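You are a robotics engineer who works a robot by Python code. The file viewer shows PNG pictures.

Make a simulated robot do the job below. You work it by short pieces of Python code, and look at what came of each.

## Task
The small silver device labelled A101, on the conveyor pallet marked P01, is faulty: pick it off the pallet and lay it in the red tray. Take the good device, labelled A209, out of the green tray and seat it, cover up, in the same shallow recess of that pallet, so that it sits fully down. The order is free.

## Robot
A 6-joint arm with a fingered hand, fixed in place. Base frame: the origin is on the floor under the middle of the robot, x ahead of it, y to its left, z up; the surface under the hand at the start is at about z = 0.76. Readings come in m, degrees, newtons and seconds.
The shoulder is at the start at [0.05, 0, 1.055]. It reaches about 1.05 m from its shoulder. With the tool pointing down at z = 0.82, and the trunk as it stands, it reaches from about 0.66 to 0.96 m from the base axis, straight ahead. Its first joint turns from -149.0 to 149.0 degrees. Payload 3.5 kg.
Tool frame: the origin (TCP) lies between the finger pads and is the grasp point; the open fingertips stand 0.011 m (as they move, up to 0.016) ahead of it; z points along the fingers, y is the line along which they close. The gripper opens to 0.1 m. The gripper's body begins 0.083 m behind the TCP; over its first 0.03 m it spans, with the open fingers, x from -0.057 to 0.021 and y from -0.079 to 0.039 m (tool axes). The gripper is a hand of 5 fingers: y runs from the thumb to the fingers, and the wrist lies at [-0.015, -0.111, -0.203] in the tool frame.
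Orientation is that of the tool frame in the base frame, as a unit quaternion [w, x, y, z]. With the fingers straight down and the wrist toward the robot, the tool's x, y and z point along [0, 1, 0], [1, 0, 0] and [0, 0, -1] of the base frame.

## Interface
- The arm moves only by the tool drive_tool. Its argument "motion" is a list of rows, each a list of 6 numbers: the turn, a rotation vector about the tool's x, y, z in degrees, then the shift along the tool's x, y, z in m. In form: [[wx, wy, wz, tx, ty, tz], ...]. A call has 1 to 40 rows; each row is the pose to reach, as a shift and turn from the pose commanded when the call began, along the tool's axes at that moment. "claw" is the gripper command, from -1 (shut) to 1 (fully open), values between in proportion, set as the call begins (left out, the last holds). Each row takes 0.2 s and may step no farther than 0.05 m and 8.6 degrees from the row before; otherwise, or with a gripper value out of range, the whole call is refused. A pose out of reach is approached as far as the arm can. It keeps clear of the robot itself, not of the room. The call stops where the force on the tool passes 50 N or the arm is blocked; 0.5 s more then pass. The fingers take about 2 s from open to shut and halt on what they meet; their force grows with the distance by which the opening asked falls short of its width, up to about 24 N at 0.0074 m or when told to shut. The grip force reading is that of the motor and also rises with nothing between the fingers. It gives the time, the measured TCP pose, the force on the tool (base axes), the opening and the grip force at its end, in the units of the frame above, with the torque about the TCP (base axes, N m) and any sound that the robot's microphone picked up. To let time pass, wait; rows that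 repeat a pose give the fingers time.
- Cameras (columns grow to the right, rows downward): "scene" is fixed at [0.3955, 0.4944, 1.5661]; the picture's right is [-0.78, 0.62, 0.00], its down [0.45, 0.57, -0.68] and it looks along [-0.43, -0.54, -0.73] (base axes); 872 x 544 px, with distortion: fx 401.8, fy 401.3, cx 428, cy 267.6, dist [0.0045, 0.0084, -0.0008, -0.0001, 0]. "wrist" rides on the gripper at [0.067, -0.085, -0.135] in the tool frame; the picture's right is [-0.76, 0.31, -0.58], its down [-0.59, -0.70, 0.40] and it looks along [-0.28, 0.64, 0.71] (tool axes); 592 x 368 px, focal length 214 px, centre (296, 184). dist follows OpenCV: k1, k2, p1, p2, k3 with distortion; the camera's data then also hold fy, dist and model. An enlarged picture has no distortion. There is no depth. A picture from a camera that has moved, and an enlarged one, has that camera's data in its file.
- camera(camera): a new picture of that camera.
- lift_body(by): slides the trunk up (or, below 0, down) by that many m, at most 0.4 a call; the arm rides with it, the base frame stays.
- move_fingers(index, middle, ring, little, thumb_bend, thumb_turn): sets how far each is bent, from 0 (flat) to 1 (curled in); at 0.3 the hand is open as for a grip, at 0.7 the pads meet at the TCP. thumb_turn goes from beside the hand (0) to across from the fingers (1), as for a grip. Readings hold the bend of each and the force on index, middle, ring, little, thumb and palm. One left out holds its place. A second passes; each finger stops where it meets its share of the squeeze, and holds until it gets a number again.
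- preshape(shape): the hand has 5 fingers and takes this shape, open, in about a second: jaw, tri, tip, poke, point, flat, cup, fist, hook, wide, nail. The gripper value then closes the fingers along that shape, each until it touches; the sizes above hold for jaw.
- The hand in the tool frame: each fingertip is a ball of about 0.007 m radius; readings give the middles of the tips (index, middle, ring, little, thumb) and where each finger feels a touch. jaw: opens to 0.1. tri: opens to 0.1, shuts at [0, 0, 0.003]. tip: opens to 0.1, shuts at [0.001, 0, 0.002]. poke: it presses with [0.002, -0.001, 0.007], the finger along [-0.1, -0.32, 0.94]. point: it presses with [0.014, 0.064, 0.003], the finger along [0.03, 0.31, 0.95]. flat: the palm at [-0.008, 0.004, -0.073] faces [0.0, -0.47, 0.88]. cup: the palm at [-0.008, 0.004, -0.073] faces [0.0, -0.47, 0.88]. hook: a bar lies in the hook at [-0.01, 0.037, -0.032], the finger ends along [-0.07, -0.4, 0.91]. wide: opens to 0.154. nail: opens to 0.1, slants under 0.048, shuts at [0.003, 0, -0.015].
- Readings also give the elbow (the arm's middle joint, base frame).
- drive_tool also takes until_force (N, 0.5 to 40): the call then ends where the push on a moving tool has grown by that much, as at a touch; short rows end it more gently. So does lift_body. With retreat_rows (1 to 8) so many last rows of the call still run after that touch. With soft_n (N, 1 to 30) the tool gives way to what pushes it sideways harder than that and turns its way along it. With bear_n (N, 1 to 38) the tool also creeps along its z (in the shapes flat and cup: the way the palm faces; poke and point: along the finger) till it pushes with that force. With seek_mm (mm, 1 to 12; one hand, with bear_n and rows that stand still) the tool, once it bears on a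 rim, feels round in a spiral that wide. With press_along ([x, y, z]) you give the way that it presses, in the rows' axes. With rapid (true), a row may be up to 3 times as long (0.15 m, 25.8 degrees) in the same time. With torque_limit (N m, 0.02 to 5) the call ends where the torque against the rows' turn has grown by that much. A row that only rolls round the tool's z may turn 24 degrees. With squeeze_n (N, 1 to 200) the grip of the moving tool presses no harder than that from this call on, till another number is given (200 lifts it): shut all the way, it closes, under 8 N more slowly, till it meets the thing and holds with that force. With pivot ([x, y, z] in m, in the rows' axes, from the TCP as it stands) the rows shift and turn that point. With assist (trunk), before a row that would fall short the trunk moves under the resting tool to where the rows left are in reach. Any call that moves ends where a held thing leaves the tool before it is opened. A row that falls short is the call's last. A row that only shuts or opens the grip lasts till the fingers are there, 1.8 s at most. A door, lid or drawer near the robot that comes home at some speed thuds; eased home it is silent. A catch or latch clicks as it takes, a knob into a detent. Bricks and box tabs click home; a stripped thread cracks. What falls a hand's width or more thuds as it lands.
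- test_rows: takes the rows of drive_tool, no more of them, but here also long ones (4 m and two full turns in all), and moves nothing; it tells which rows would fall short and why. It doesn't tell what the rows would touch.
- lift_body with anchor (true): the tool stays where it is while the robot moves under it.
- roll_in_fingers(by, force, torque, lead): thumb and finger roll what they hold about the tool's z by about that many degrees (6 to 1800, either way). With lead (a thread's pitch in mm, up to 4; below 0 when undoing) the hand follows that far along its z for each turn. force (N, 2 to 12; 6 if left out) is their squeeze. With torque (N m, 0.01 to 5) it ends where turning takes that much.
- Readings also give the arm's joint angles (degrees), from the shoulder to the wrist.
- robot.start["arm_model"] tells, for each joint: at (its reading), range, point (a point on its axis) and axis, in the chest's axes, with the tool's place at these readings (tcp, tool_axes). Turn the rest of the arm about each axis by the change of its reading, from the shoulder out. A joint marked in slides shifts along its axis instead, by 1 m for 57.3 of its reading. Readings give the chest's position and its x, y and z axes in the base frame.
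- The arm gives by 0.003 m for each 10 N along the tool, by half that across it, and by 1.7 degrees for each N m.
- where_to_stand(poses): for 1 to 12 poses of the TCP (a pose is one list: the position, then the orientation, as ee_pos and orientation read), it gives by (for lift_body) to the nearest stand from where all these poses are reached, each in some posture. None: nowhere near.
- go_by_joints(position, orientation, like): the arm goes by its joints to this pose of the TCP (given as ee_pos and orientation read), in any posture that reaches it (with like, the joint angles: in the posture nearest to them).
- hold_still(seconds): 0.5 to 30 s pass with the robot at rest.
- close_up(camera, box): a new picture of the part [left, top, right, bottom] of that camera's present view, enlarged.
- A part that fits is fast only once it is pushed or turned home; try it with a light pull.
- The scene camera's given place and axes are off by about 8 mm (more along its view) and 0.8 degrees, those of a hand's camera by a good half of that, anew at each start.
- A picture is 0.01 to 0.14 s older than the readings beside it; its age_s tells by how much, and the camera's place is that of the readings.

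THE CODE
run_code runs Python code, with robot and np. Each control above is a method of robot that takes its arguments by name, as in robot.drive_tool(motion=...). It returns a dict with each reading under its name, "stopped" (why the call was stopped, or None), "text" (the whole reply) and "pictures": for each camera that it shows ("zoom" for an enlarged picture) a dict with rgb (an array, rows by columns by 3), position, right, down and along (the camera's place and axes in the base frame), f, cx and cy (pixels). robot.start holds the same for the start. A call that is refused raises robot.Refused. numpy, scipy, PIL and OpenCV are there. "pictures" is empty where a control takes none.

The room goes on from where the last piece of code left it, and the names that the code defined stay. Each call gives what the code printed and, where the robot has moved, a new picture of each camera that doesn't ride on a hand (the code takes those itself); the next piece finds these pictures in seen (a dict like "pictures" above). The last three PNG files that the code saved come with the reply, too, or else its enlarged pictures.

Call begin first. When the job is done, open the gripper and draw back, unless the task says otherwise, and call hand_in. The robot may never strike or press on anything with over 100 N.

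Request:
begin()

```text
The code runs in /workdir/runs/start0.
time: 0.0
ee_pos: [0.4344, -0.3533, 1.1909]
orientation: [0.001, 0.708, 0.707, 0.0]
force: [0.2, 0.5, 0.0]
torque: [0.04, -0.01, 0.01]
grip_width: 0.0998
finger_force: 0.0
shape: jaw
bend: [0.3, 0.3, 0.3, 0.3, 0.3, 0.98]
finger forces: [0.1, 0.0, 0.0, 0.1, 0.0, 0.1]
fingertips: [[0.0052, 0.0547, 0.0007], [-0.011, 0.0572, 0.0042], [-0.028, 0.0574, 0.0], [-0.0436, 0.0527, -0.0216], [-0.0004, -0.0578, 0.0031]]
joint angles: [53.2, 126.4, 0.0, 5.2, 29.4, -100.6, -41.0]
elbow: [0.2767, -0.3022, 1.3327]
trunk travel left (down, up): [-0.55, 0.16]
chest position: [0.0001, -0.0007, 1.0537]
chest axes: [[1.0, 0.0002, 0.0012], [-0.0002, 1.0, 0.0002], [-0.0012, -0.0002, 1.0]]
at 0 s; pictures: scene
```

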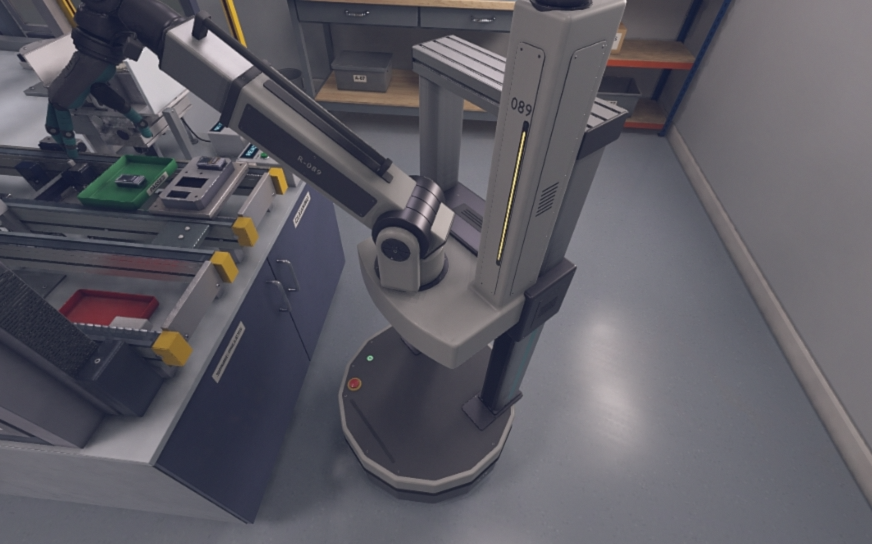

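```python
import numpy as np
from PIL import Image
print(robot.start.keys())
print(robot.start['arm_model'])
print({k:v for k,v in robot.start['pictures']['scene'].items() if k!='rgb'})
r=robot.camera(camera='wrist')
print(r['text'])
p=r['pictures']['wrist']
print({k:v for k,v in p.items() if k!='rgb'})
Image.fromarray(p['rgb']).resize((1184,736),Image.LANCZOS).save('w.png')
r=robot.close_up(camera='scene',box=[60,120,280,257])
Image.fromarray(r['pictures']['zoom']['rgb']).save('z1.png')
print({k:v for k,v in r['pictures']['zoom'].items() if k!='rgb'})
r=robot.close_up(camera='scene',box=[0,200,300,387])
Image.fromarray(r['pictures']['zoom']['rgb']).save('z2.png')
```

```text
dict_keys(['stopped', 'text', 'time', 'ee_pos', 'orientation', 'force', 'torque', 'grip_width', 'finger_force', 'shape', 'bend', 'finger forces', 'fingertips', 'joint angles', 'elbow', 'trunk travel left (down, up)', 'chest position', 'chest axes', 'pictures', 'arm_model'])
{'at': [53.24, 126.43, 0.0, 5.16, 29.37, -100.64, -40.99], 'range': [[-147.0, 147.0], [38.0, 138.0], [0.0, 0.0], [0.0, 19.0], [-164.0, 164.0], [-115.0, 115.0], [-172.0, 172.0]], 'point': [[0.0511, 0.0001, -0.1298], [0.0513, 0.0002, 0.0002], [0.2249, -0.2318, 0.2138], [0.278, -0.3028, 0.2792], [0.278, -0.3028, 0.2792], [0.3262, -0.3673, 0.3385], [0.3653, -0.3673, 0.2866]], 'axis': [[-0.0012, -0.0002, -1.0], [-0.8011, -0.5985, 0.0011], [0.0, 0.0, 0.0], [0.4823, -0.6445, 0.5933], [0.4823, -0.6445, 0.5933], [-0.5243, -0.755, -0.3939], [0.6007, 0.0, -0.7995]], 'slides': [False, False, False, True, False, False, False], 'tcp': [0.4371, -0.3523, 0.1354], 'tool_axes': [[-0.0002, 1.0, -0.0002], [1.0, 0.0002, -0.0014], [-0.0014, -0.0002, -1.0]]}
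{'position': array([0.3955, 0.4944, 1.5661]), 'right': array([-0.7828,  0.6223,  0.    ]), 'down': array([ 0.4543,  0.5715, -0.6834]), 'along': array([-0.4252, -0.535 , -0.7301]), 'f': 401.8, 'cx': 428.0, 'cy': 267.6, 'fy': 401.3, 'dist': array([ 0.0045,  0.0084, -0.0008, -0.0001,  0.    ]), 'model': 'radial', 'age_s': 0.101}
taken
{'position': array([ 0.3482, -0.2862,  1.3255]), 'right': array([ 0.3059, -0.7572,  0.577 ]), 'down': array([-0.7024, -0.5887, -0.4001]), 'along': array([ 0.6428, -0.2829, -0.7119]), 'f': 214.0, 'cx': 296.0, 'cy': 184.0, 'age_s': 0.045}
{'position': array([0.3955, 0.4944, 1.5661]), 'right': array([-0.7828,  0.6223,  0.    ]), 'down': array([ 0.4543,  0.5715, -0.6834]), 'along': array([-0.4252, -0.535 , -0.7301]), 'f': 1597.6, 'cx': 1453.9, 'cy': 585.6, 'age_s': 0.101}
at 0 s; pictures: w.png, z1.png, z2.png
```

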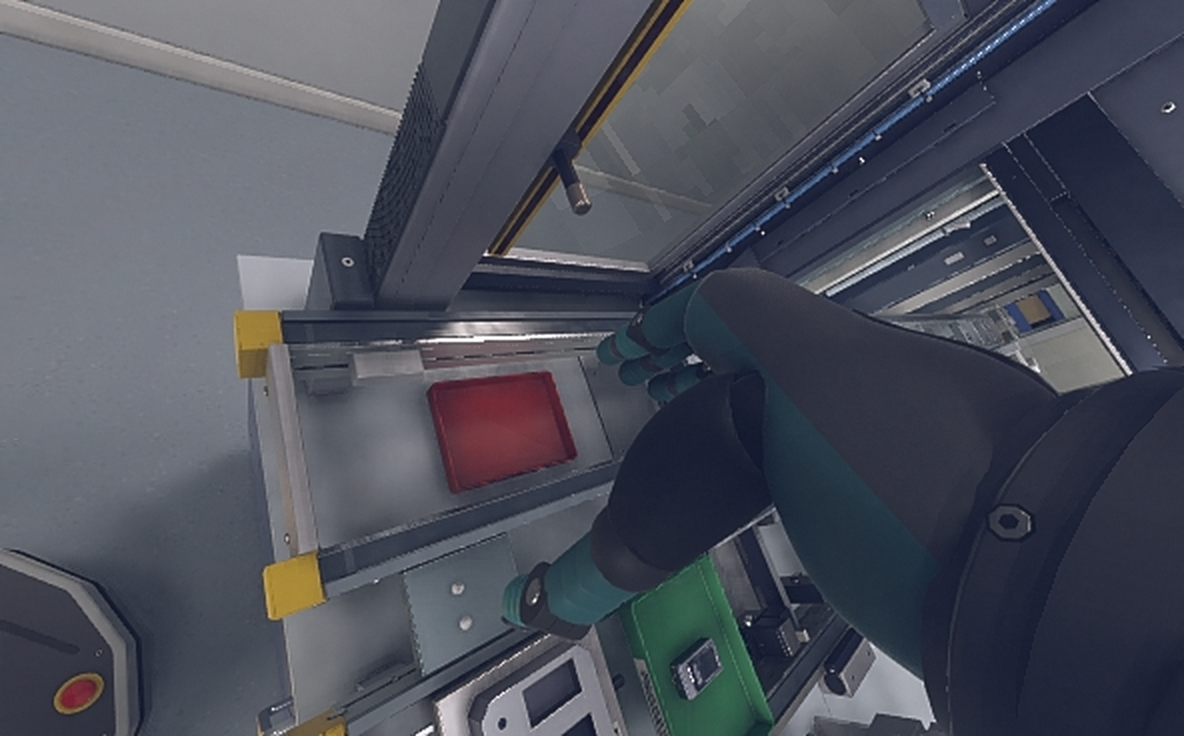

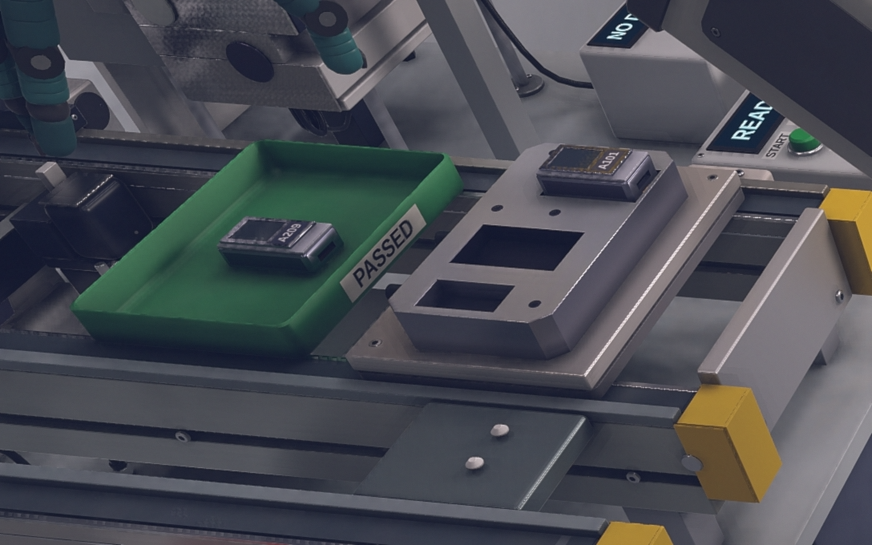

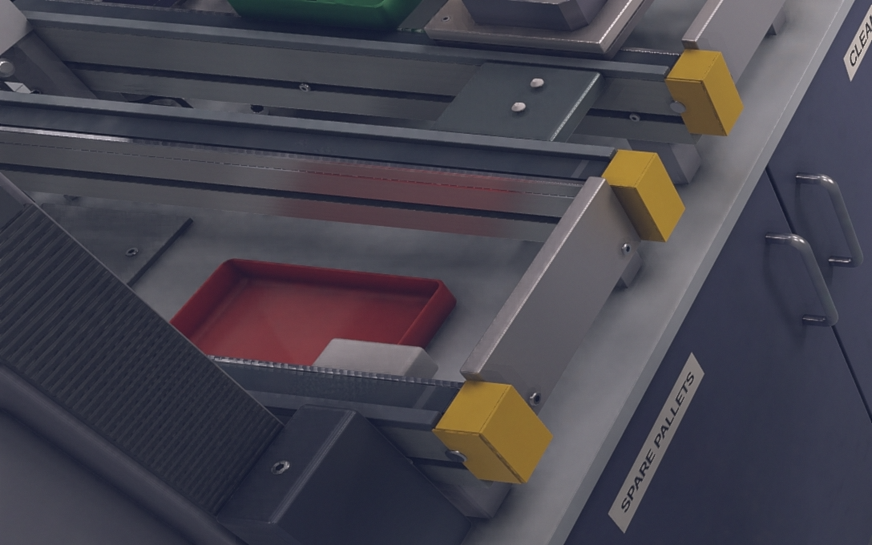

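```python
import cv2
from scipy.spatial.transform import Rotation as Rot
def meta(p): return {k:v for k,v in p.items() if k!='rgb'}
def ray(p,u,v):
    if 'dist' in p and p.get('dist') is not None:
        K=np.array([[p['f'],0,p['cx']],[0,p.get('fy',p['f']),p['cy']],[0,0,1]])
        x,y=cv2.undistortPoints(np.array([[[u,v]]],float),K,np.array(p['dist']))[0,0]
    else:
        x=(u-p['cx'])/p['f']; y=(v-p['cy'])/p['f']
    d=np.array(p['right'])*x+np.array(p['down'])*y+np.array(p['along'])
    return np.array(p['position']),d/np.linalg.norm(d)
def onz(p,u,v,z):
    o,d=ray(p,u,v); return o+d*(z-o[2])/d[2]
def tri(*obs):
    A=np.zeros((3,3));b=np.zeros(3);rs=[]
    for p,u,v in obs:
        o,d=ray(p,u,v);M=np.eye(3)-np.outer(d,d);A+=M;b+=M@o;rs.append((o,M))
    X=np.linalg.solve(A,b)
    return X.round(4),[round(float(np.linalg.norm(M@(X-o))),4) for o,M in rs]
def proj(p,X):
    d=np.array(X)-p['position'];z=d@p['along']
    return np.array([p['cx']+p['f']*(d@p['right'])/z,p['cy']+p['f']*(d@p['down'])/z])
def zoom(cam,box,name=None):
    r=robot.close_up(camera=cam,box=[int(b) for b in box]);p=r['pictures']['zoom']
    if name: Image.fromarray(p['rgb']).save(name)
    return p
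def wrist(name=None,s=2):
    p=robot.camera(camera='wrist')['pictures']['wrist']
    if name: Image.fromarray(p['rgb']).resize((592*s,368*s),Image.LANCZOS).save(name)
    return p
W0=p; S0=robot.start['pictures']['scene']
SZ1=zoom('scene',[60,120,280,257])
SA=zoom('scene',[160,140,260,202],'a.png')
SB=zoom('scene',[75,145,185,214],'b.png')
WZ=zoom('wrist',[200,250,400,368],'c.png')
print('A209',tri((W0,697/2,668/2),(SZ1,280,238)))
print('red',tri((W0,549/2,373/2),(S0,0,0)))
print('screw1',tri((W0,458/2,589/2),(SZ1,474,462)))
print('screw2',tri((W0,465/2,623/2),(SZ1,500,430)))
print('hole',tri((W0,503/2,723/2),(SZ1,535,303)))
```

```text
A209 (array([ 0.4467, -0.6644,  0.9617]), [0.0021, 0.0021])
red (array([ 0.3906, -0.2875,  1.379 ]), [0.0665, 0.0665])
screw1 (array([ 0.4146, -0.413 ,  0.9267]), [0.0005, 0.0005])
screw2 (array([ 0.3945, -0.4309,  0.9283]), [0.001, 0.001])
hole (array([ 0.3445, -0.4709,  0.9747]), [0.0027, 0.0027])
at 0 s; pictures: a.png, b.png, c.png
```

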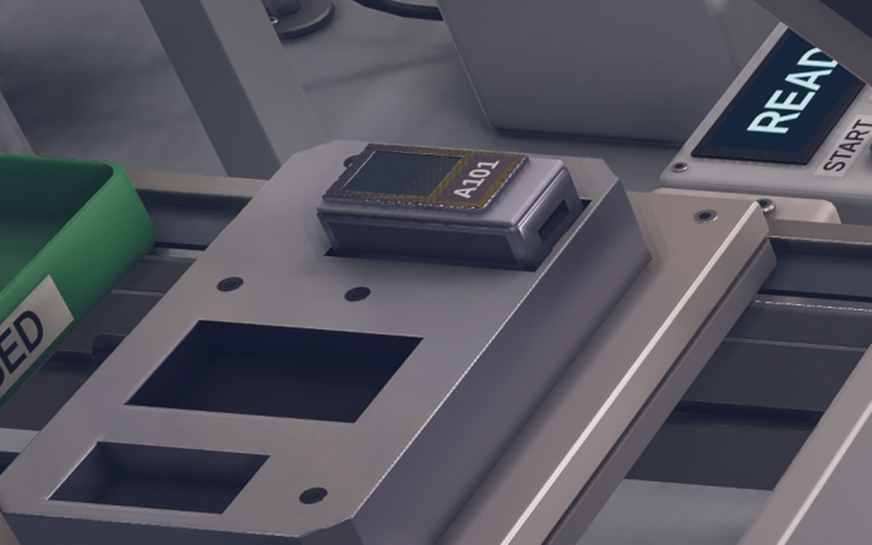

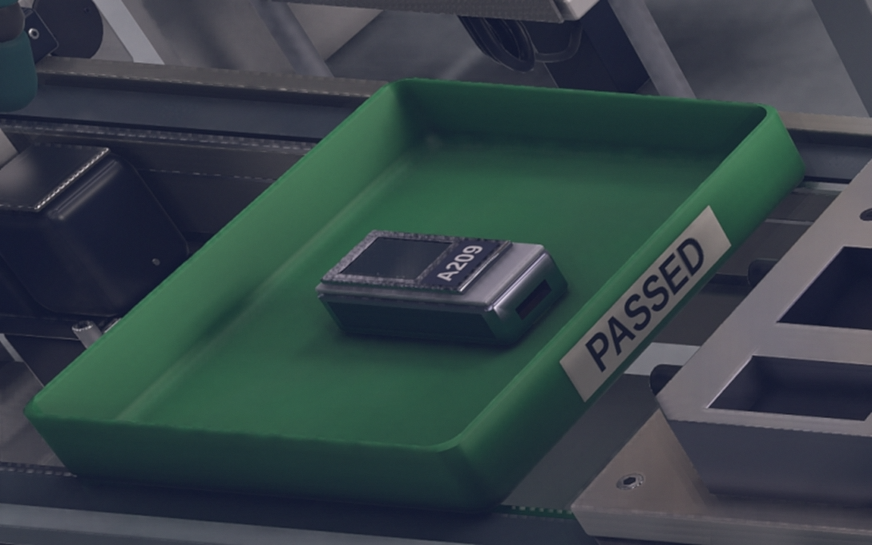

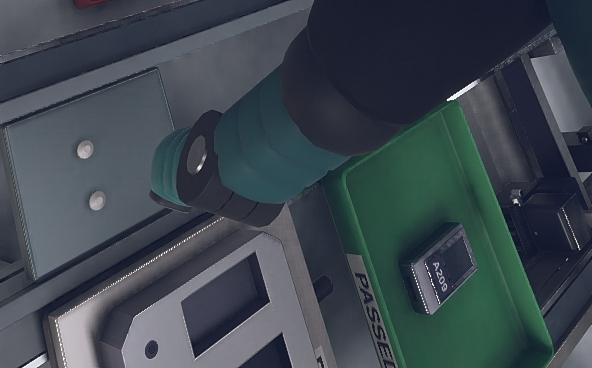

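```python
np.set_printoptions(precision=4,suppress=True)
print('pocket small', [onz(SA,u,v,0.975) for u,v in [(48,500),(100,442),(270,455),(223,513)]])
print('pocket big', [onz(SA,u,v,0.975) for u,v in [(123,404),(198,320),(423,337),(355,422)]])
print('recess', [onz(SA,u,v,0.975) for u,v in [(323,255),(535,271),(591,200)]])
print('A101 top', [onz(SA,u,v,0.988) for u,v in [(318,208),(372,145),(565,162),(517,226)]])
print('A209 top', [onz(SB,u,v,0.962) for u,v in [(317,290),(372,232),(545,247),(490,310)]])
print('green rim', [onz(SB,u,v,0.968) for u,v in [(25,412),(395,78),(772,103),(455,450)]])
SZ2=zoom('scene',[0,200,300,387])
print('red corner',tri((W0,451/2,492/2),(SZ2,443,279)))
print('red corner2',tri((W0,577/2,455/2),(SZ2,230,259)))
for z in (0.8,0.82,0.84):
    print('red',z,[onz(W0,u/2,v/2,z) for u,v in [(428,388),(549,372),(577,455),(451,492)]])
print('yellow',tri((W0,320/2,553/2),(SZ2,616,151)))
```

```text
pocket small [array([ 0.3999, -0.5127,  0.975 ]), array([ 0.3812, -0.5318,  0.975 ]), array([ 0.3458, -0.496 ,  0.975 ]), array([ 0.364 , -0.4768,  0.975 ])]
pocket big [array([ 0.371 , -0.5467,  0.975 ]), array([ 0.3421, -0.5765,  0.975 ]), array([ 0.2937, -0.527 ,  0.975 ]), array([ 0.3224, -0.497 ,  0.975 ])]
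recess [array([ 0.303 , -0.5883,  0.975 ]), array([ 0.2566, -0.5406,  0.975 ]), array([ 0.23  , -0.5682,  0.975 ])]
A101 top [array([ 0.2984, -0.5908,  0.988 ]), array([ 0.2748, -0.616 ,  0.988 ]), array([ 0.2324, -0.5702,  0.988 ]), array([ 0.2556, -0.5446,  0.988 ])]
A209 top [array([ 0.4824, -0.6807,  0.962 ]), array([ 0.4612, -0.706 ,  0.962 ]), array([ 0.4183, -0.6607,  0.962 ]), array([ 0.4409, -0.6335,  0.962 ])]
green rim [array([ 0.5655, -0.6535,  0.968 ]), array([ 0.4338, -0.793 ,  0.968 ]), array([ 0.3351, -0.694 ,  0.968 ]), array([ 0.466 , -0.5502,  0.968 ])]
red corner (array([ 0.5235, -0.3899,  0.813 ]), [0.0047, 0.0047])
red corner2 (array([ 0.6599, -0.5247,  0.8126]), [0.0028, 0.0028])
red 0.8 [array([ 0.6203, -0.2974,  0.8   ]), array([ 0.7595, -0.4304,  0.8   ]), array([ 0.6643, -0.5291,  0.8   ]), array([ 0.523 , -0.3915,  0.8   ])]
red 0.82 [array([ 0.6099, -0.297 ,  0.82  ]), array([ 0.7439, -0.4249,  0.82  ]), array([ 0.6523, -0.5199,  0.82  ]), array([ 0.5163, -0.3875,  0.82  ])]
red 0.84 [array([ 0.5996, -0.2965,  0.84  ]), array([ 0.7282, -0.4195,  0.84  ]), array([ 0.6402, -0.5106,  0.84  ]), array([ 0.5097, -0.3835,  0.84  ])]
yellow (array([ 0.3816, -0.3021,  0.937 ]), [0.0116, 0.0116])
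at 0 s; pictures: 009_zoom.png
```

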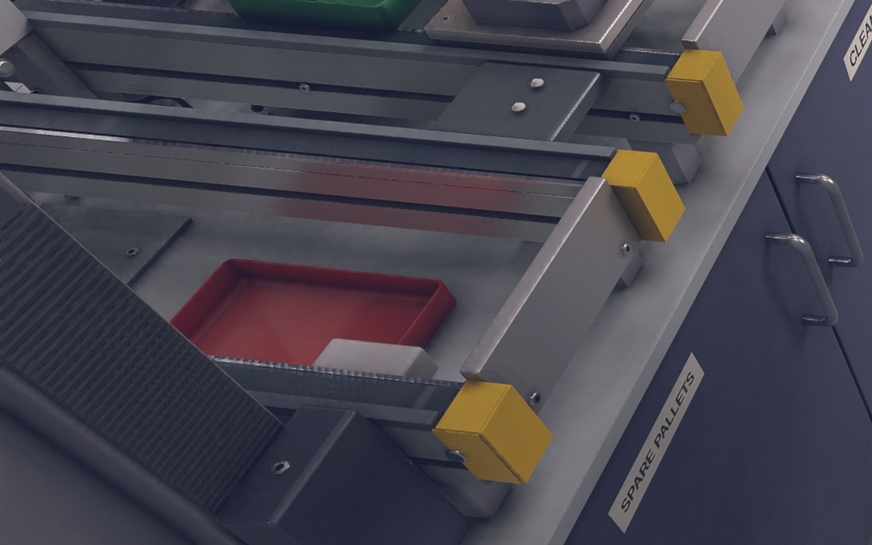

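```python
zoom('scene',[0,0,360,225],'a.png')
zoom('scene',[0,180,440,454],'b.png')
WZ2=zoom('wrist',[100,0,400,187],'c.png')
```

```text
at 0 s; pictures: a.png, b.png, c.png
```

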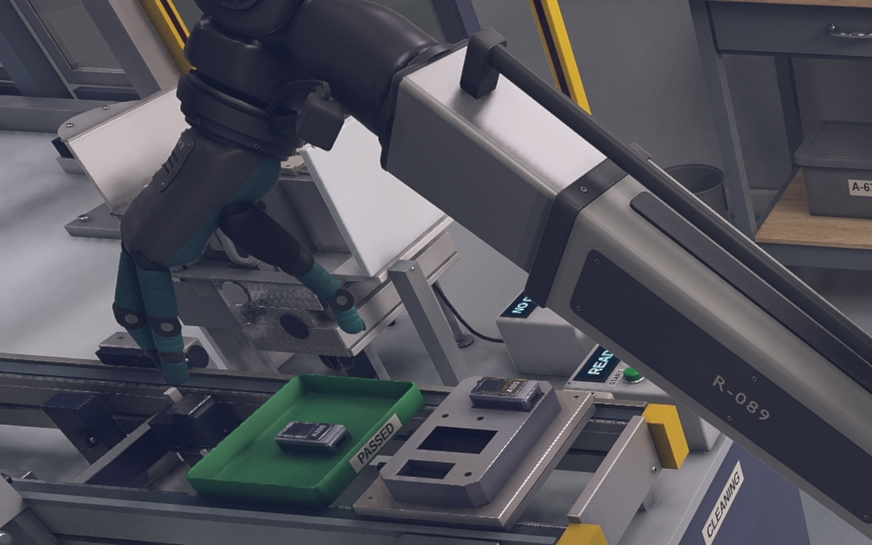

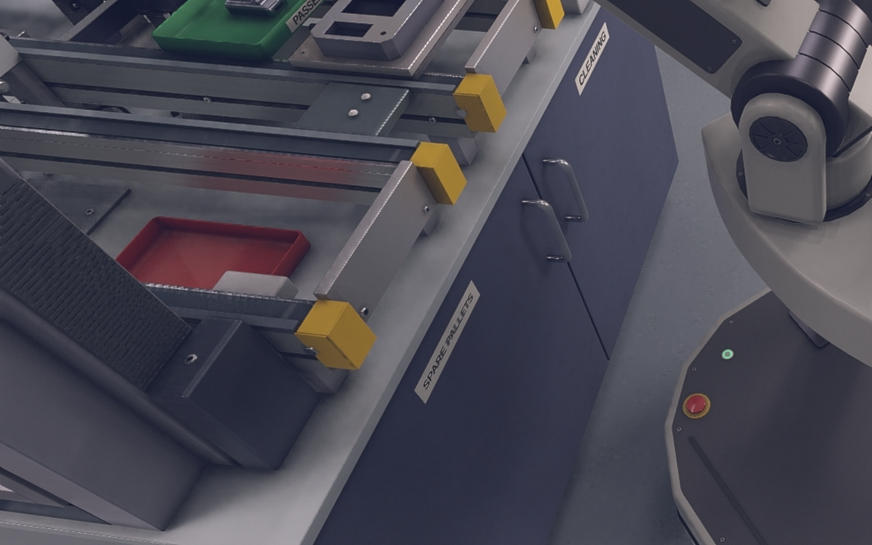

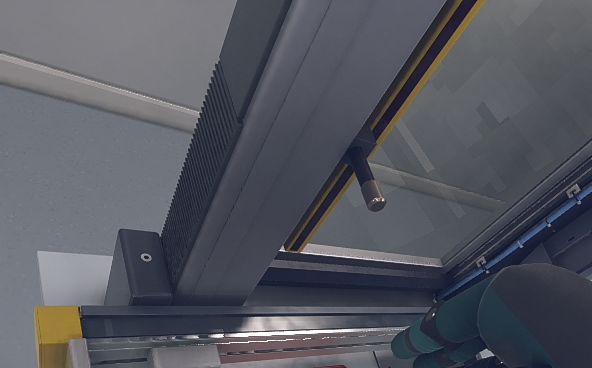

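```python
def Rq(q): return Rot.from_quat([q[1],q[2],q[3],q[0]]).as_matrix()
def qR(R):
    q=Rot.from_matrix(R).as_quat(); return [float(q[3]),float(q[0]),float(q[1]),float(q[2])]
def Rdown(psi):
    s,c=np.sin(np.radians(psi)),np.cos(np.radians(psi))
    return np.array([[-s,c,0],[c,s,0],[0,0,-1]]).T
class St: pass
st=St(); st.last=robot.start; st.p=np.array(robot.start['ee_pos']); st.R=Rq(robot.start['orientation'])
def rep(r,full=False):
    st.last=r
    R=Rq(r['orientation'])
    print('t',r['time'],'stop',r['stopped'],'pos',np.array(r['ee_pos']),'psi %.1f'%np.degrees(np.arctan2(R[1,1],R[0,1])),'z',R[:,2].round(3),'F',r['force'],'w',r['grip_width'],'ff',r['finger forces'],'J',r['joint angles'])
    if full: print(r['text'])
def sync(r=None):
    r=r or st.last
    st.p=np.array(r['ee_pos']); st.R=Rq(r['orientation'])
def rows_to(p,R,step=0.03,astep=6,hold=0):
    dp=st.R.T@(np.array(p)-st.p); w=Rot.from_matrix(st.R.T@R).as_rotvec(degrees=True)
    n=max(1,int(np.ceil(max(np.linalg.norm(dp)/step,np.linalg.norm(w)/astep))))
    rows=[[float(x) for x in np.r_[w*k/n,dp*k/n]] for k in range(1,n+1)]
    return rows+[rows[-1]]*hold
def go(p,R=None,step=0.03,astep=6,hold=0,full=False,**kw):
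    R=st.R if R is None else R
    rows=rows_to(p,R,step,astep,hold)
    assert len(rows)<=40,len(rows)
    r=robot.drive_tool(motion=rows,**kw); rep(r,full)
    err=np.linalg.norm(np.array(r['ee_pos'])-p)
    if r['stopped'] or err>0.006:
        print('  resync; err',err); print(r['text']); sync(r)
    else: st.p=np.array(p,float); st.R=R
    return r
def test(p,R):
    rows=rows_to(p,R,0.05,8)
    print(robot.test_rows(motion=rows)['text'])
TH=-46
av=np.array([np.cos(np.radians(TH)),np.sin(np.radians(TH)),0]); bv=np.array([-av[1],av[0],0]); zv=np.array([0,0,1.])
def ab(X): X=np.array(X); return np.array([X@av,X@bv,X[2]])
def xy(a,b,z): return a*av+b*bv+z*zv
for P,psi in [([0.265,-0.58,0.98],44),([0.45,-0.67,0.95],44),([0.635,-0.41,0.81],-46),([0.635,-0.41,0.81],44),([0.265,-0.58,1.15],-46),([0.265,-0.58,1.15],44)]:
    print(P,psi,ab(P)); test(P,Rdown(psi))
```

```text
[0.265, -0.58, 0.98] 44 [ 0.6013 -0.2123  0.98  ]
would fall short: row 2, 3, 4, 5, 6, 7, 8 (row 2: the arm would meet the robot's body; short by 0.034 m and 4.0 degrees; the last pose is in reach with the trunk moved by 0.05 m; with assist the robot looks for a place from which the rows are in reach)
fingertips at the last pose, as now bent (base frame): [[0.301, -0.537, 0.98], [0.315, -0.547, 0.976], [0.327, -0.56, 0.98], [0.334, -0.573, 1.001], [0.224, -0.619, 0.977]]
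[0.45, -0.67, 0.95] 44 [ 0.7946 -0.1417  0.95  ]
would fall short: row 2, 3, 4, 5, 6, 7, 8 (row 2: the arm would meet the robot's body; short by 0.025 m and 3.0 degrees; no clear posture reaches the last pose from here; it does with the tool turned by [-22.0, -21.0, 0.0] degrees about the base axes; with assist the robot looks for a place from which the rows are in reach)
fingertips at the last pose, as now bent (base frame): [[0.487, -0.626, 0.949], [0.5, -0.637, 0.945], [0.512, -0.649, 0.949], [0.519, -0.663, 0.97], [0.41, -0.709, 0.946]]
[0.635, -0.41, 0.81] -46 [0.736 0.172 0.81 ]
every row is in reach
fingertips at the last pose, as now bent (base frame): [[0.678, -0.444, 0.809], [0.667, -0.457, 0.805], [0.655, -0.469, 0.809], [0.642, -0.476, 0.83], [0.595, -0.367, 0.806]]
[0.635, -0.41, 0.81] 44 [0.736 0.172 0.81 ]
would fall short: row 5, 6, 7, 8, 9 (row 5: the arm would meet the robot's body; short by 0.049 m and 5.0 degrees; another posture of the arm reaches the last pose; with assist the robot looks for a place from which the rows are in reach)
fingertips at the last pose, as now bent (base frame): [[0.671, -0.366, 0.809], [0.684, -0.377, 0.805], [0.696, -0.389, 0.809], [0.704, -0.402, 0.83], [0.594, -0.449, 0.806]]
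[0.265, -0.58, 1.15] -46 [ 0.6013 -0.2123  1.15  ]
every row is in reach
fingertips at the last pose, as now bent (base frame): [[0.309, -0.615, 1.15], [0.298, -0.628, 1.146], [0.286, -0.64, 1.15], [0.272, -0.647, 1.171], [0.226, -0.538, 1.147]]
[0.265, -0.58, 1.15] 44 [ 0.6013 -0.2123  1.15  ]
would fall short: row 1, 2, 3, 4, 5, 6 (row 1: the arm would meet the robot's body; short by 0.004 m and 1.0 degrees; no clear posture reaches the last pose from here; it does with the tool turned by [-22.0, -21.0, 0.0] degrees about the base axes; with assist the robot looks for a place from which the rows are in reach)
fingertips at the last pose, as now bent (base frame): [[0.302, -0.537, 1.15], [0.315, -0.548, 1.146], [0.327, -0.56, 1.15], [0.334, -0.573, 1.171], [0.225, -0.62, 1.147]]
at 0 s; pictures: scene
```

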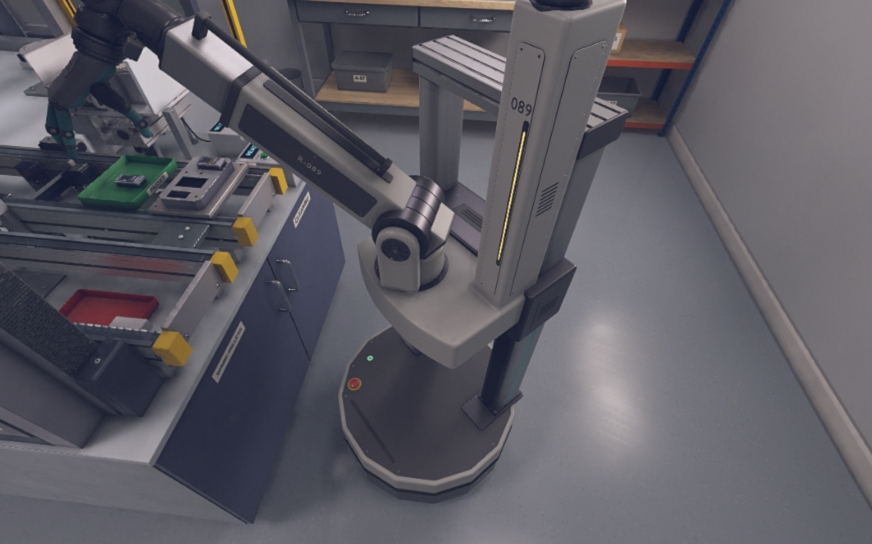

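```python
for P,psi in [([0.265,-0.58,0.98],-136),([0.45,-0.67,0.95],-136),([0.265,-0.58,0.98],-46),([0.45,-0.67,0.95],-46),([0.265,-0.58,1.1],-136),([0.635,-0.41,0.81],-136)]:
    print(P,psi,ab(P)); test(P,Rdown(psi))
for psi in (44,-136,-46):
    poses=[[*P,*qR(Rdown(psi))] for P in ([0.265,-0.58,0.98],[0.265,-0.58,1.05],[0.45,-0.67,0.95],[0.45,-0.67,1.05])]
    print(psi,robot.where_to_stand(poses=poses)['text'])
```

```text
[0.265, -0.58, 0.98] -136 [ 0.6013 -0.2123  0.98  ]
every row is in reach
fingertips at the last pose, as now bent (base frame): [[0.231, -0.622, 0.98], [0.218, -0.611, 0.976], [0.206, -0.599, 0.98], [0.198, -0.585, 1.001], [0.308, -0.539, 0.977]]
[0.45, -0.67, 0.95] -136 [ 0.7946 -0.1417  0.95  ]
every row is in reach
fingertips at the last pose, as now bent (base frame): [[0.416, -0.711, 0.949], [0.403, -0.701, 0.945], [0.391, -0.688, 0.949], [0.383, -0.675, 0.97], [0.493, -0.628, 0.946]]
[0.265, -0.58, 0.98] -46 [ 0.6013 -0.2123  0.98  ]
every row is in reach
fingertips at the last pose, as now bent (base frame): [[0.309, -0.614, 0.98], [0.298, -0.628, 0.976], [0.286, -0.64, 0.98], [0.272, -0.647, 1.001], [0.226, -0.537, 0.977]]
[0.45, -0.67, 0.95] -46 [ 0.7946 -0.1417  0.95  ]
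every row is in reach
fingertips at the last pose, as now bent (base frame): [[0.494, -0.704, 0.949], [0.483, -0.717, 0.945], [0.471, -0.729, 0.949], [0.457, -0.737, 0.97], [0.411, -0.627, 0.946]]
[0.265, -0.58, 1.1] -136 [ 0.6013 -0.2123  1.1   ]
every row is in reach
fingertips at the last pose, as now bent (base frame): [[0.231, -0.622, 1.1], [0.218, -0.611, 1.096], [0.206, -0.599, 1.1], [0.198, -0.585, 1.121], [0.308, -0.539, 1.097]]
[0.635, -0.41, 0.81] -136 [0.736 0.172 0.81 ]
every row is in reach
fingertips at the last pose, as now bent (base frame): [[0.6, -0.451, 0.809], [0.587, -0.44, 0.805], [0.575, -0.428, 0.809], [0.568, -0.414, 0.83], [0.677, -0.368, 0.806]]
44 by: None
-136 by: 0.1
-46 by: 0.1
at 0 s; pictures: scene
```

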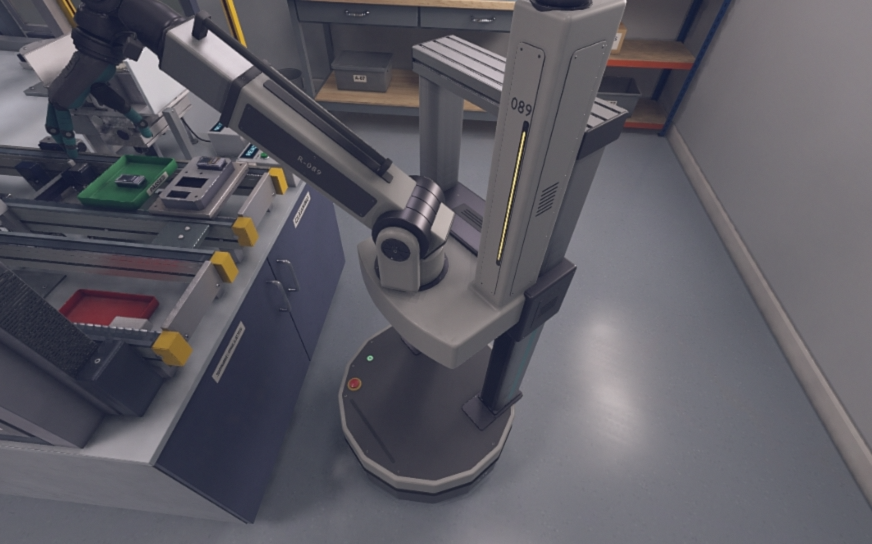

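```python
go(xy(0.58,-0.12,1.19),Rdown(-46),hold=1)
W1=wrist('a.png')
go(xy(0.60,-0.12,1.19),Rdown(-95),hold=1)
W2=wrist('b.png')
```

```text
t 2.8 stop None pos [ 0.3159 -0.4975  1.1892] psi -45.8 z [ 0.  0. -1.] F [0.0, 0.2, -0.4] w 0.0998 ff [0.0, 0.0, 0.0, 0.0, 0.1, 0.0] J [67.1, 126.0, 0.0, 5.4, 12.5, -90.9, -17.1]
t 5.2 stop None pos [ 0.3311 -0.5128  1.1895] psi -94.7 z [-0.002 -0.004 -1.   ] F [0.5, 0.2, -0.2] w 0.0998 ff [0.0, 0.1, 0.0, 0.0, 0.1, 0.1] J [55.2, 124.7, 0.0, 6.5, -22.8, -94.0, 31.6]
at 5 s; pictures: scene, a.png, b.png
```

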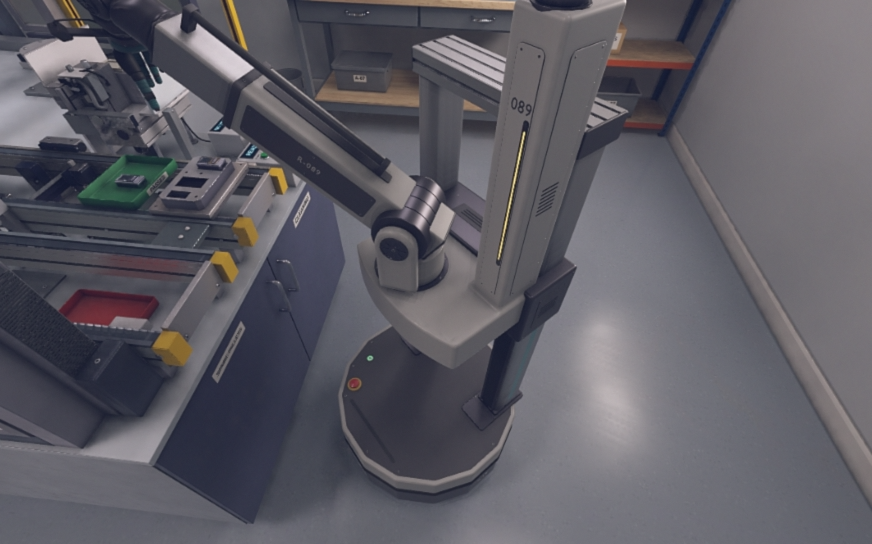

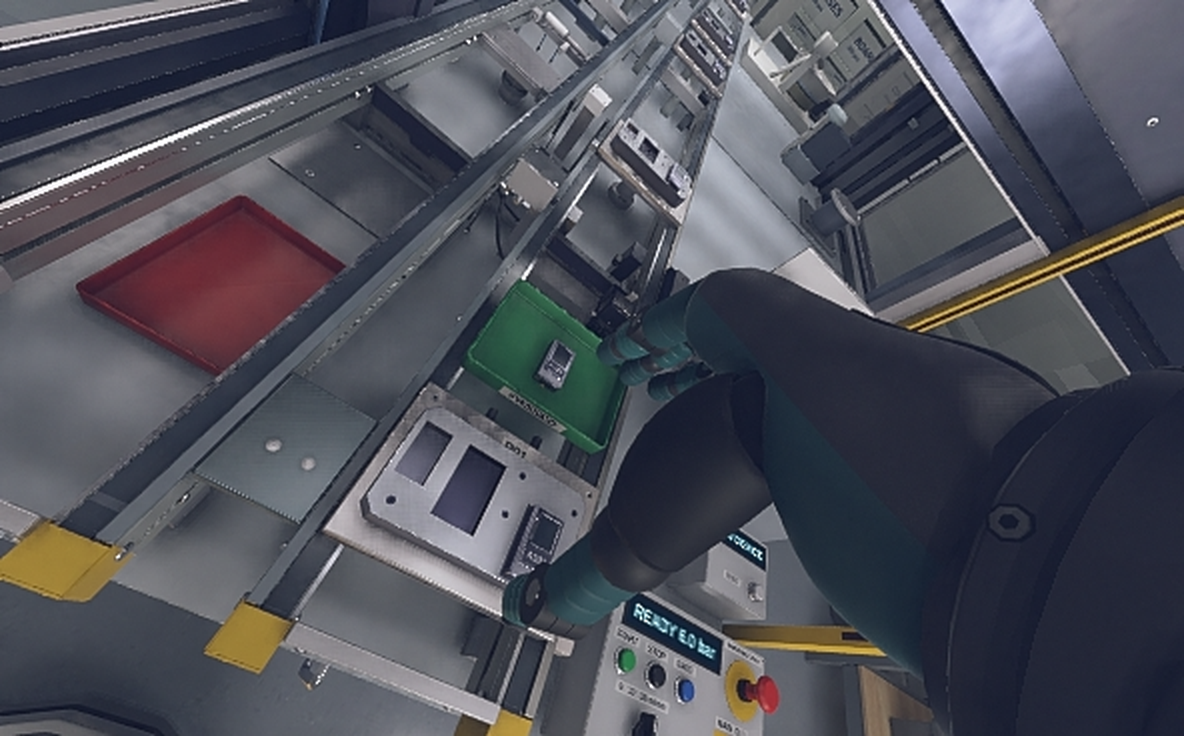

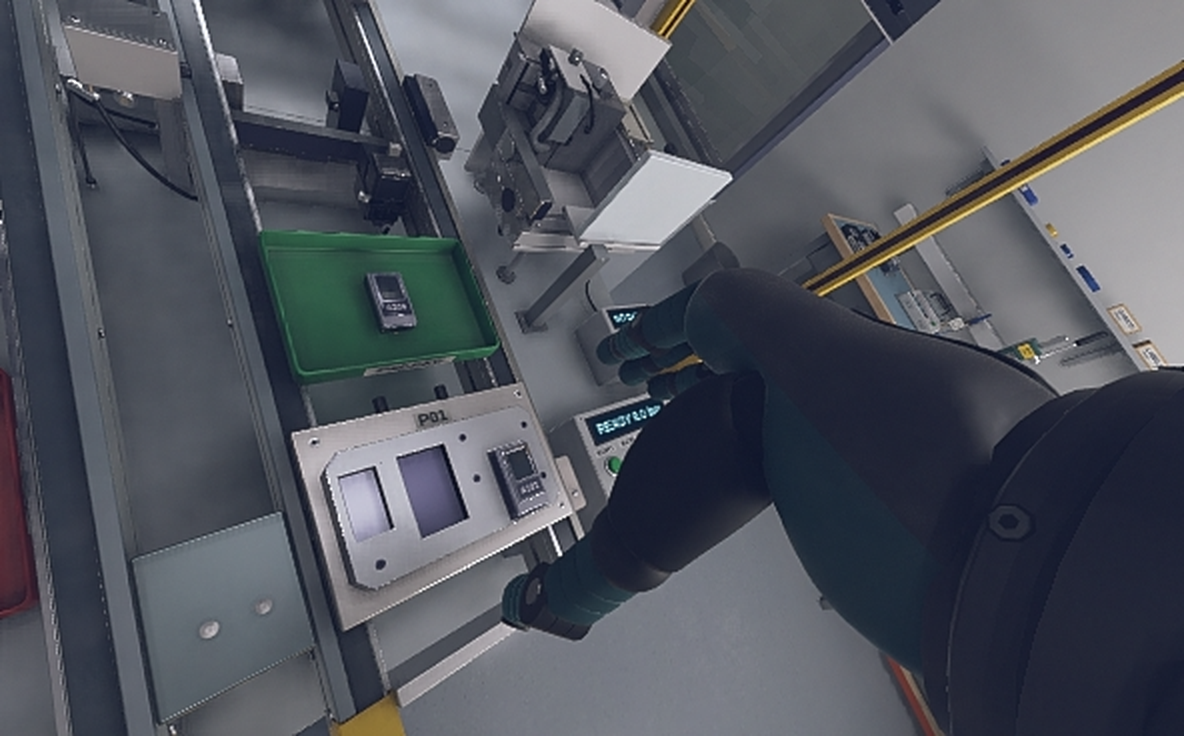

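```python
def zoomat(cam,X,half,name=None,p=None):
    if cam=='wrist':
        p=wrist(); Wd,Hd=592,368
    else: p=S0; Wd,Hd=872,544
    u,v=proj(p,X); hw=half; hh=half*Hd/Wd
    l=min(max(u-hw,0),Wd-2*hw); t=min(max(v-hh,0),Hd-2*hh)
    z=zoom(cam,[l,t,l+2*hw,t+2*hh])
    if name:
        im=Image.fromarray(z['rgb'])
        if cam=='wrist': im=im.resize((im.width*2,im.height*2),Image.LANCZOS)
        im.save(name)
    return z
PA=np.array([0.265,-0.58,0.98]); PB=np.array([0.45,-0.67,0.955]); PC=np.array([0.31,-0.54,0.975])
V={}
V['p2']=zoomat('wrist',PC,90,'a.png')
V['b2']=zoomat('wrist',PB,50)
go(xy(0.60,-0.15,1.13),Rdown(-136),hold=2)
W3=wrist('b.png')
V['p3']=zoomat('wrist',PC,110,'c.png')
```

```text
t 7.1 stop None pos [ 0.3106 -0.5338  1.1299] psi -136.2 z [ 0.003  0.003 -1.   ] F [0.1, 0.2, -1.2] w 0.0998 ff [0.0, 0.1, 0.0, 0.0, 0.1, 0.0] J [53.3, 116.6, 0.0, 8.1, -38.5, -106.9, 68.0]
at 7 s; pictures: scene, a.png, b.png, c.png
```

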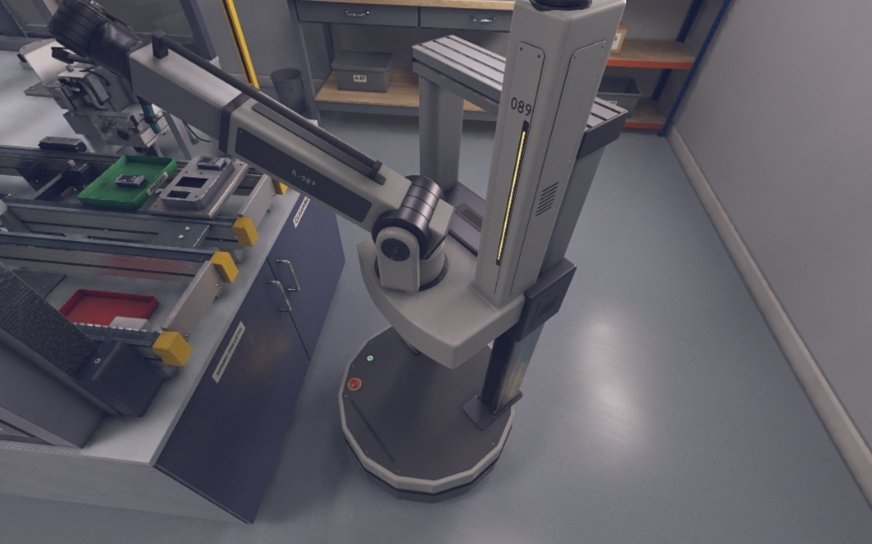

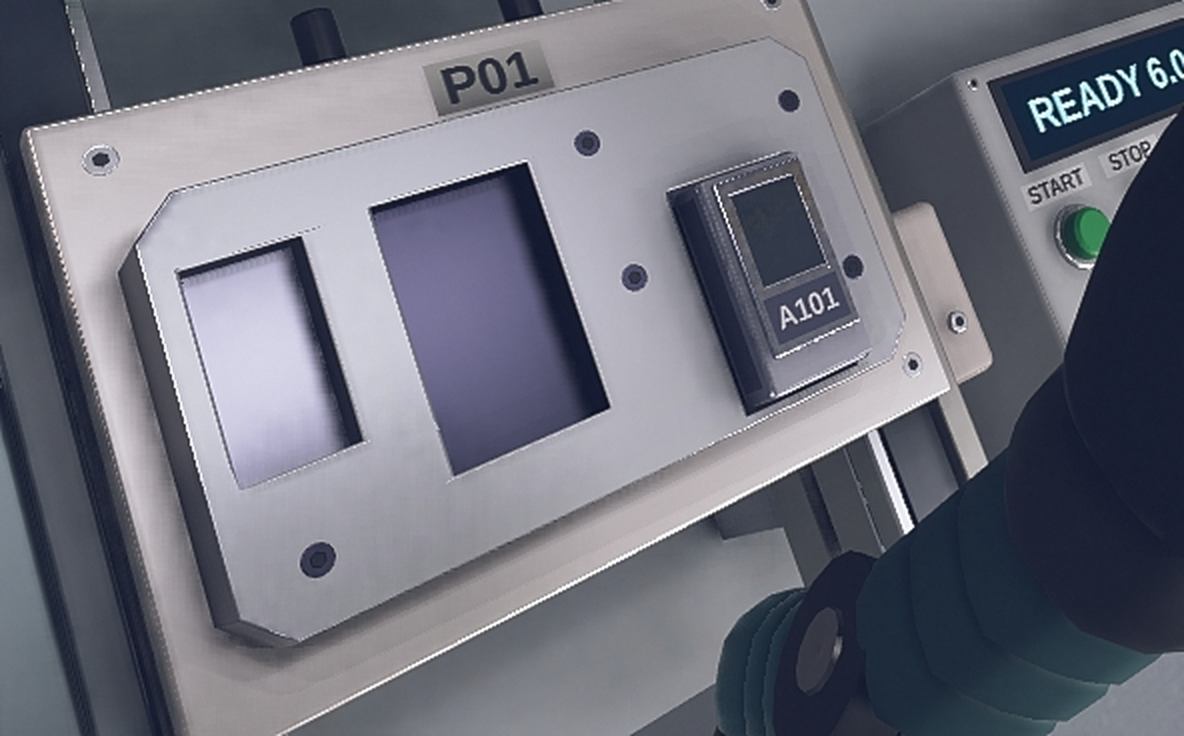

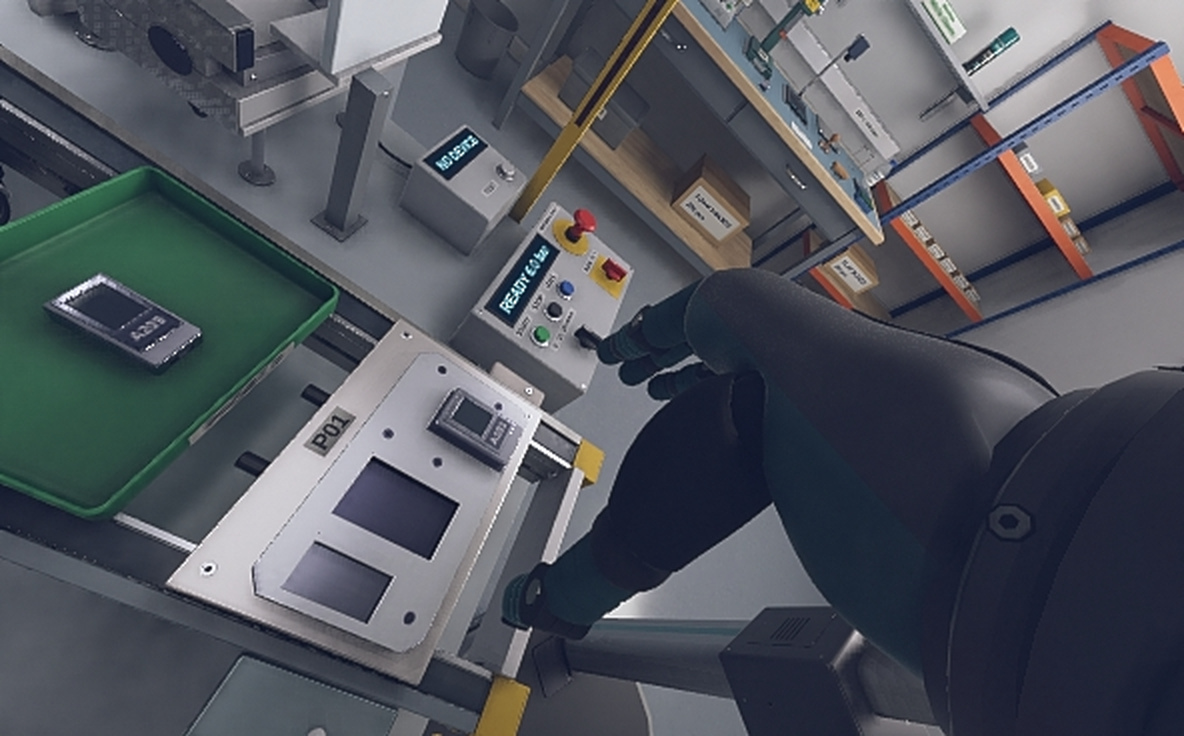

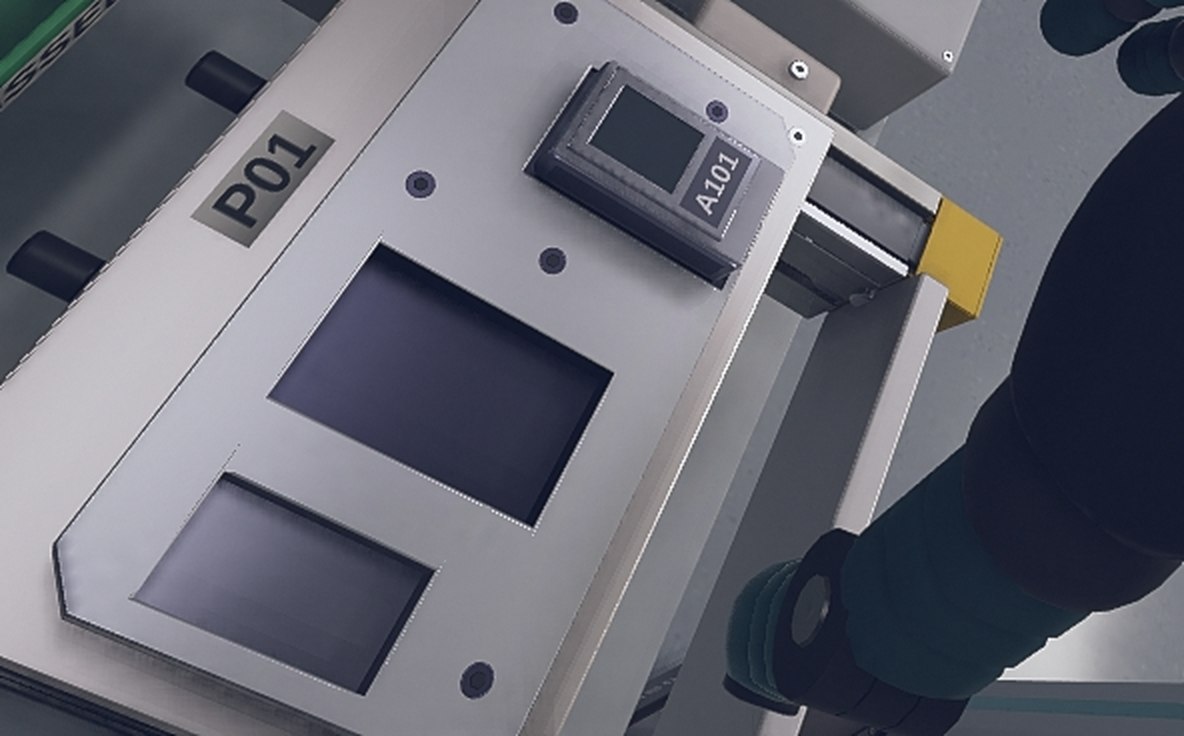

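```python
V['b3']=zoomat('wrist',PB,60)
go(xy(0.60,-0.21,1.05),Rdown(-136),hold=2)
V['p4']=zoomat('wrist',[0.28,-0.57,0.975],110,'a.png')
go(xy(0.61,-0.23,1.07),Rdown(-90),hold=2)
V['p5']=zoomat('wrist',[0.29,-0.56,0.975],120,'b.png')
go(xy(0.58,-0.25,1.08),Rdown(-46),hold=2)
V['p6']=zoomat('wrist',[0.29,-0.56,0.975],130,'c.png')
```

```text
t 8.4 stop None pos [ 0.2656 -0.5748  1.049 ] psi -136.1 z [ 0.002  0.004 -1.   ] F [0.7, -0.3, 0.8] w 0.0998 ff [0.1, 0.0, 0.0, 0.0, 0.1, 0.0] J [59.5, 109.3, 0.0, 6.8, -36.1, -97.6, 67.8]
t 10.5 stop None pos [ 0.2615 -0.5975  1.0665] psi -89.9 z [-0.002  0.006 -1.   ] F [0.1, -0.8, 0.3] w 0.0998 ff [0.0, 0.0, 0.0, 0.1, 0.0, 0.0] J [67.9, 112.5, 0.0, 5.1, -13.4, -78.2, 20.5]
t 12.7 stop None pos [ 0.2261 -0.5887  1.0795] psi -46.0 z [ 0.001 -0.002 -1.   ] F [0.4, 0.1, 0.8] w 0.0998 ff [0.0, 0.1, 0.0, 0.0, 0.0, 0.1] J [80.3, 113.4, 0.0, 5.4, 20.0, -82.0, -31.6]
at 13 s; pictures: scene, a.png, b.png, c.png
```

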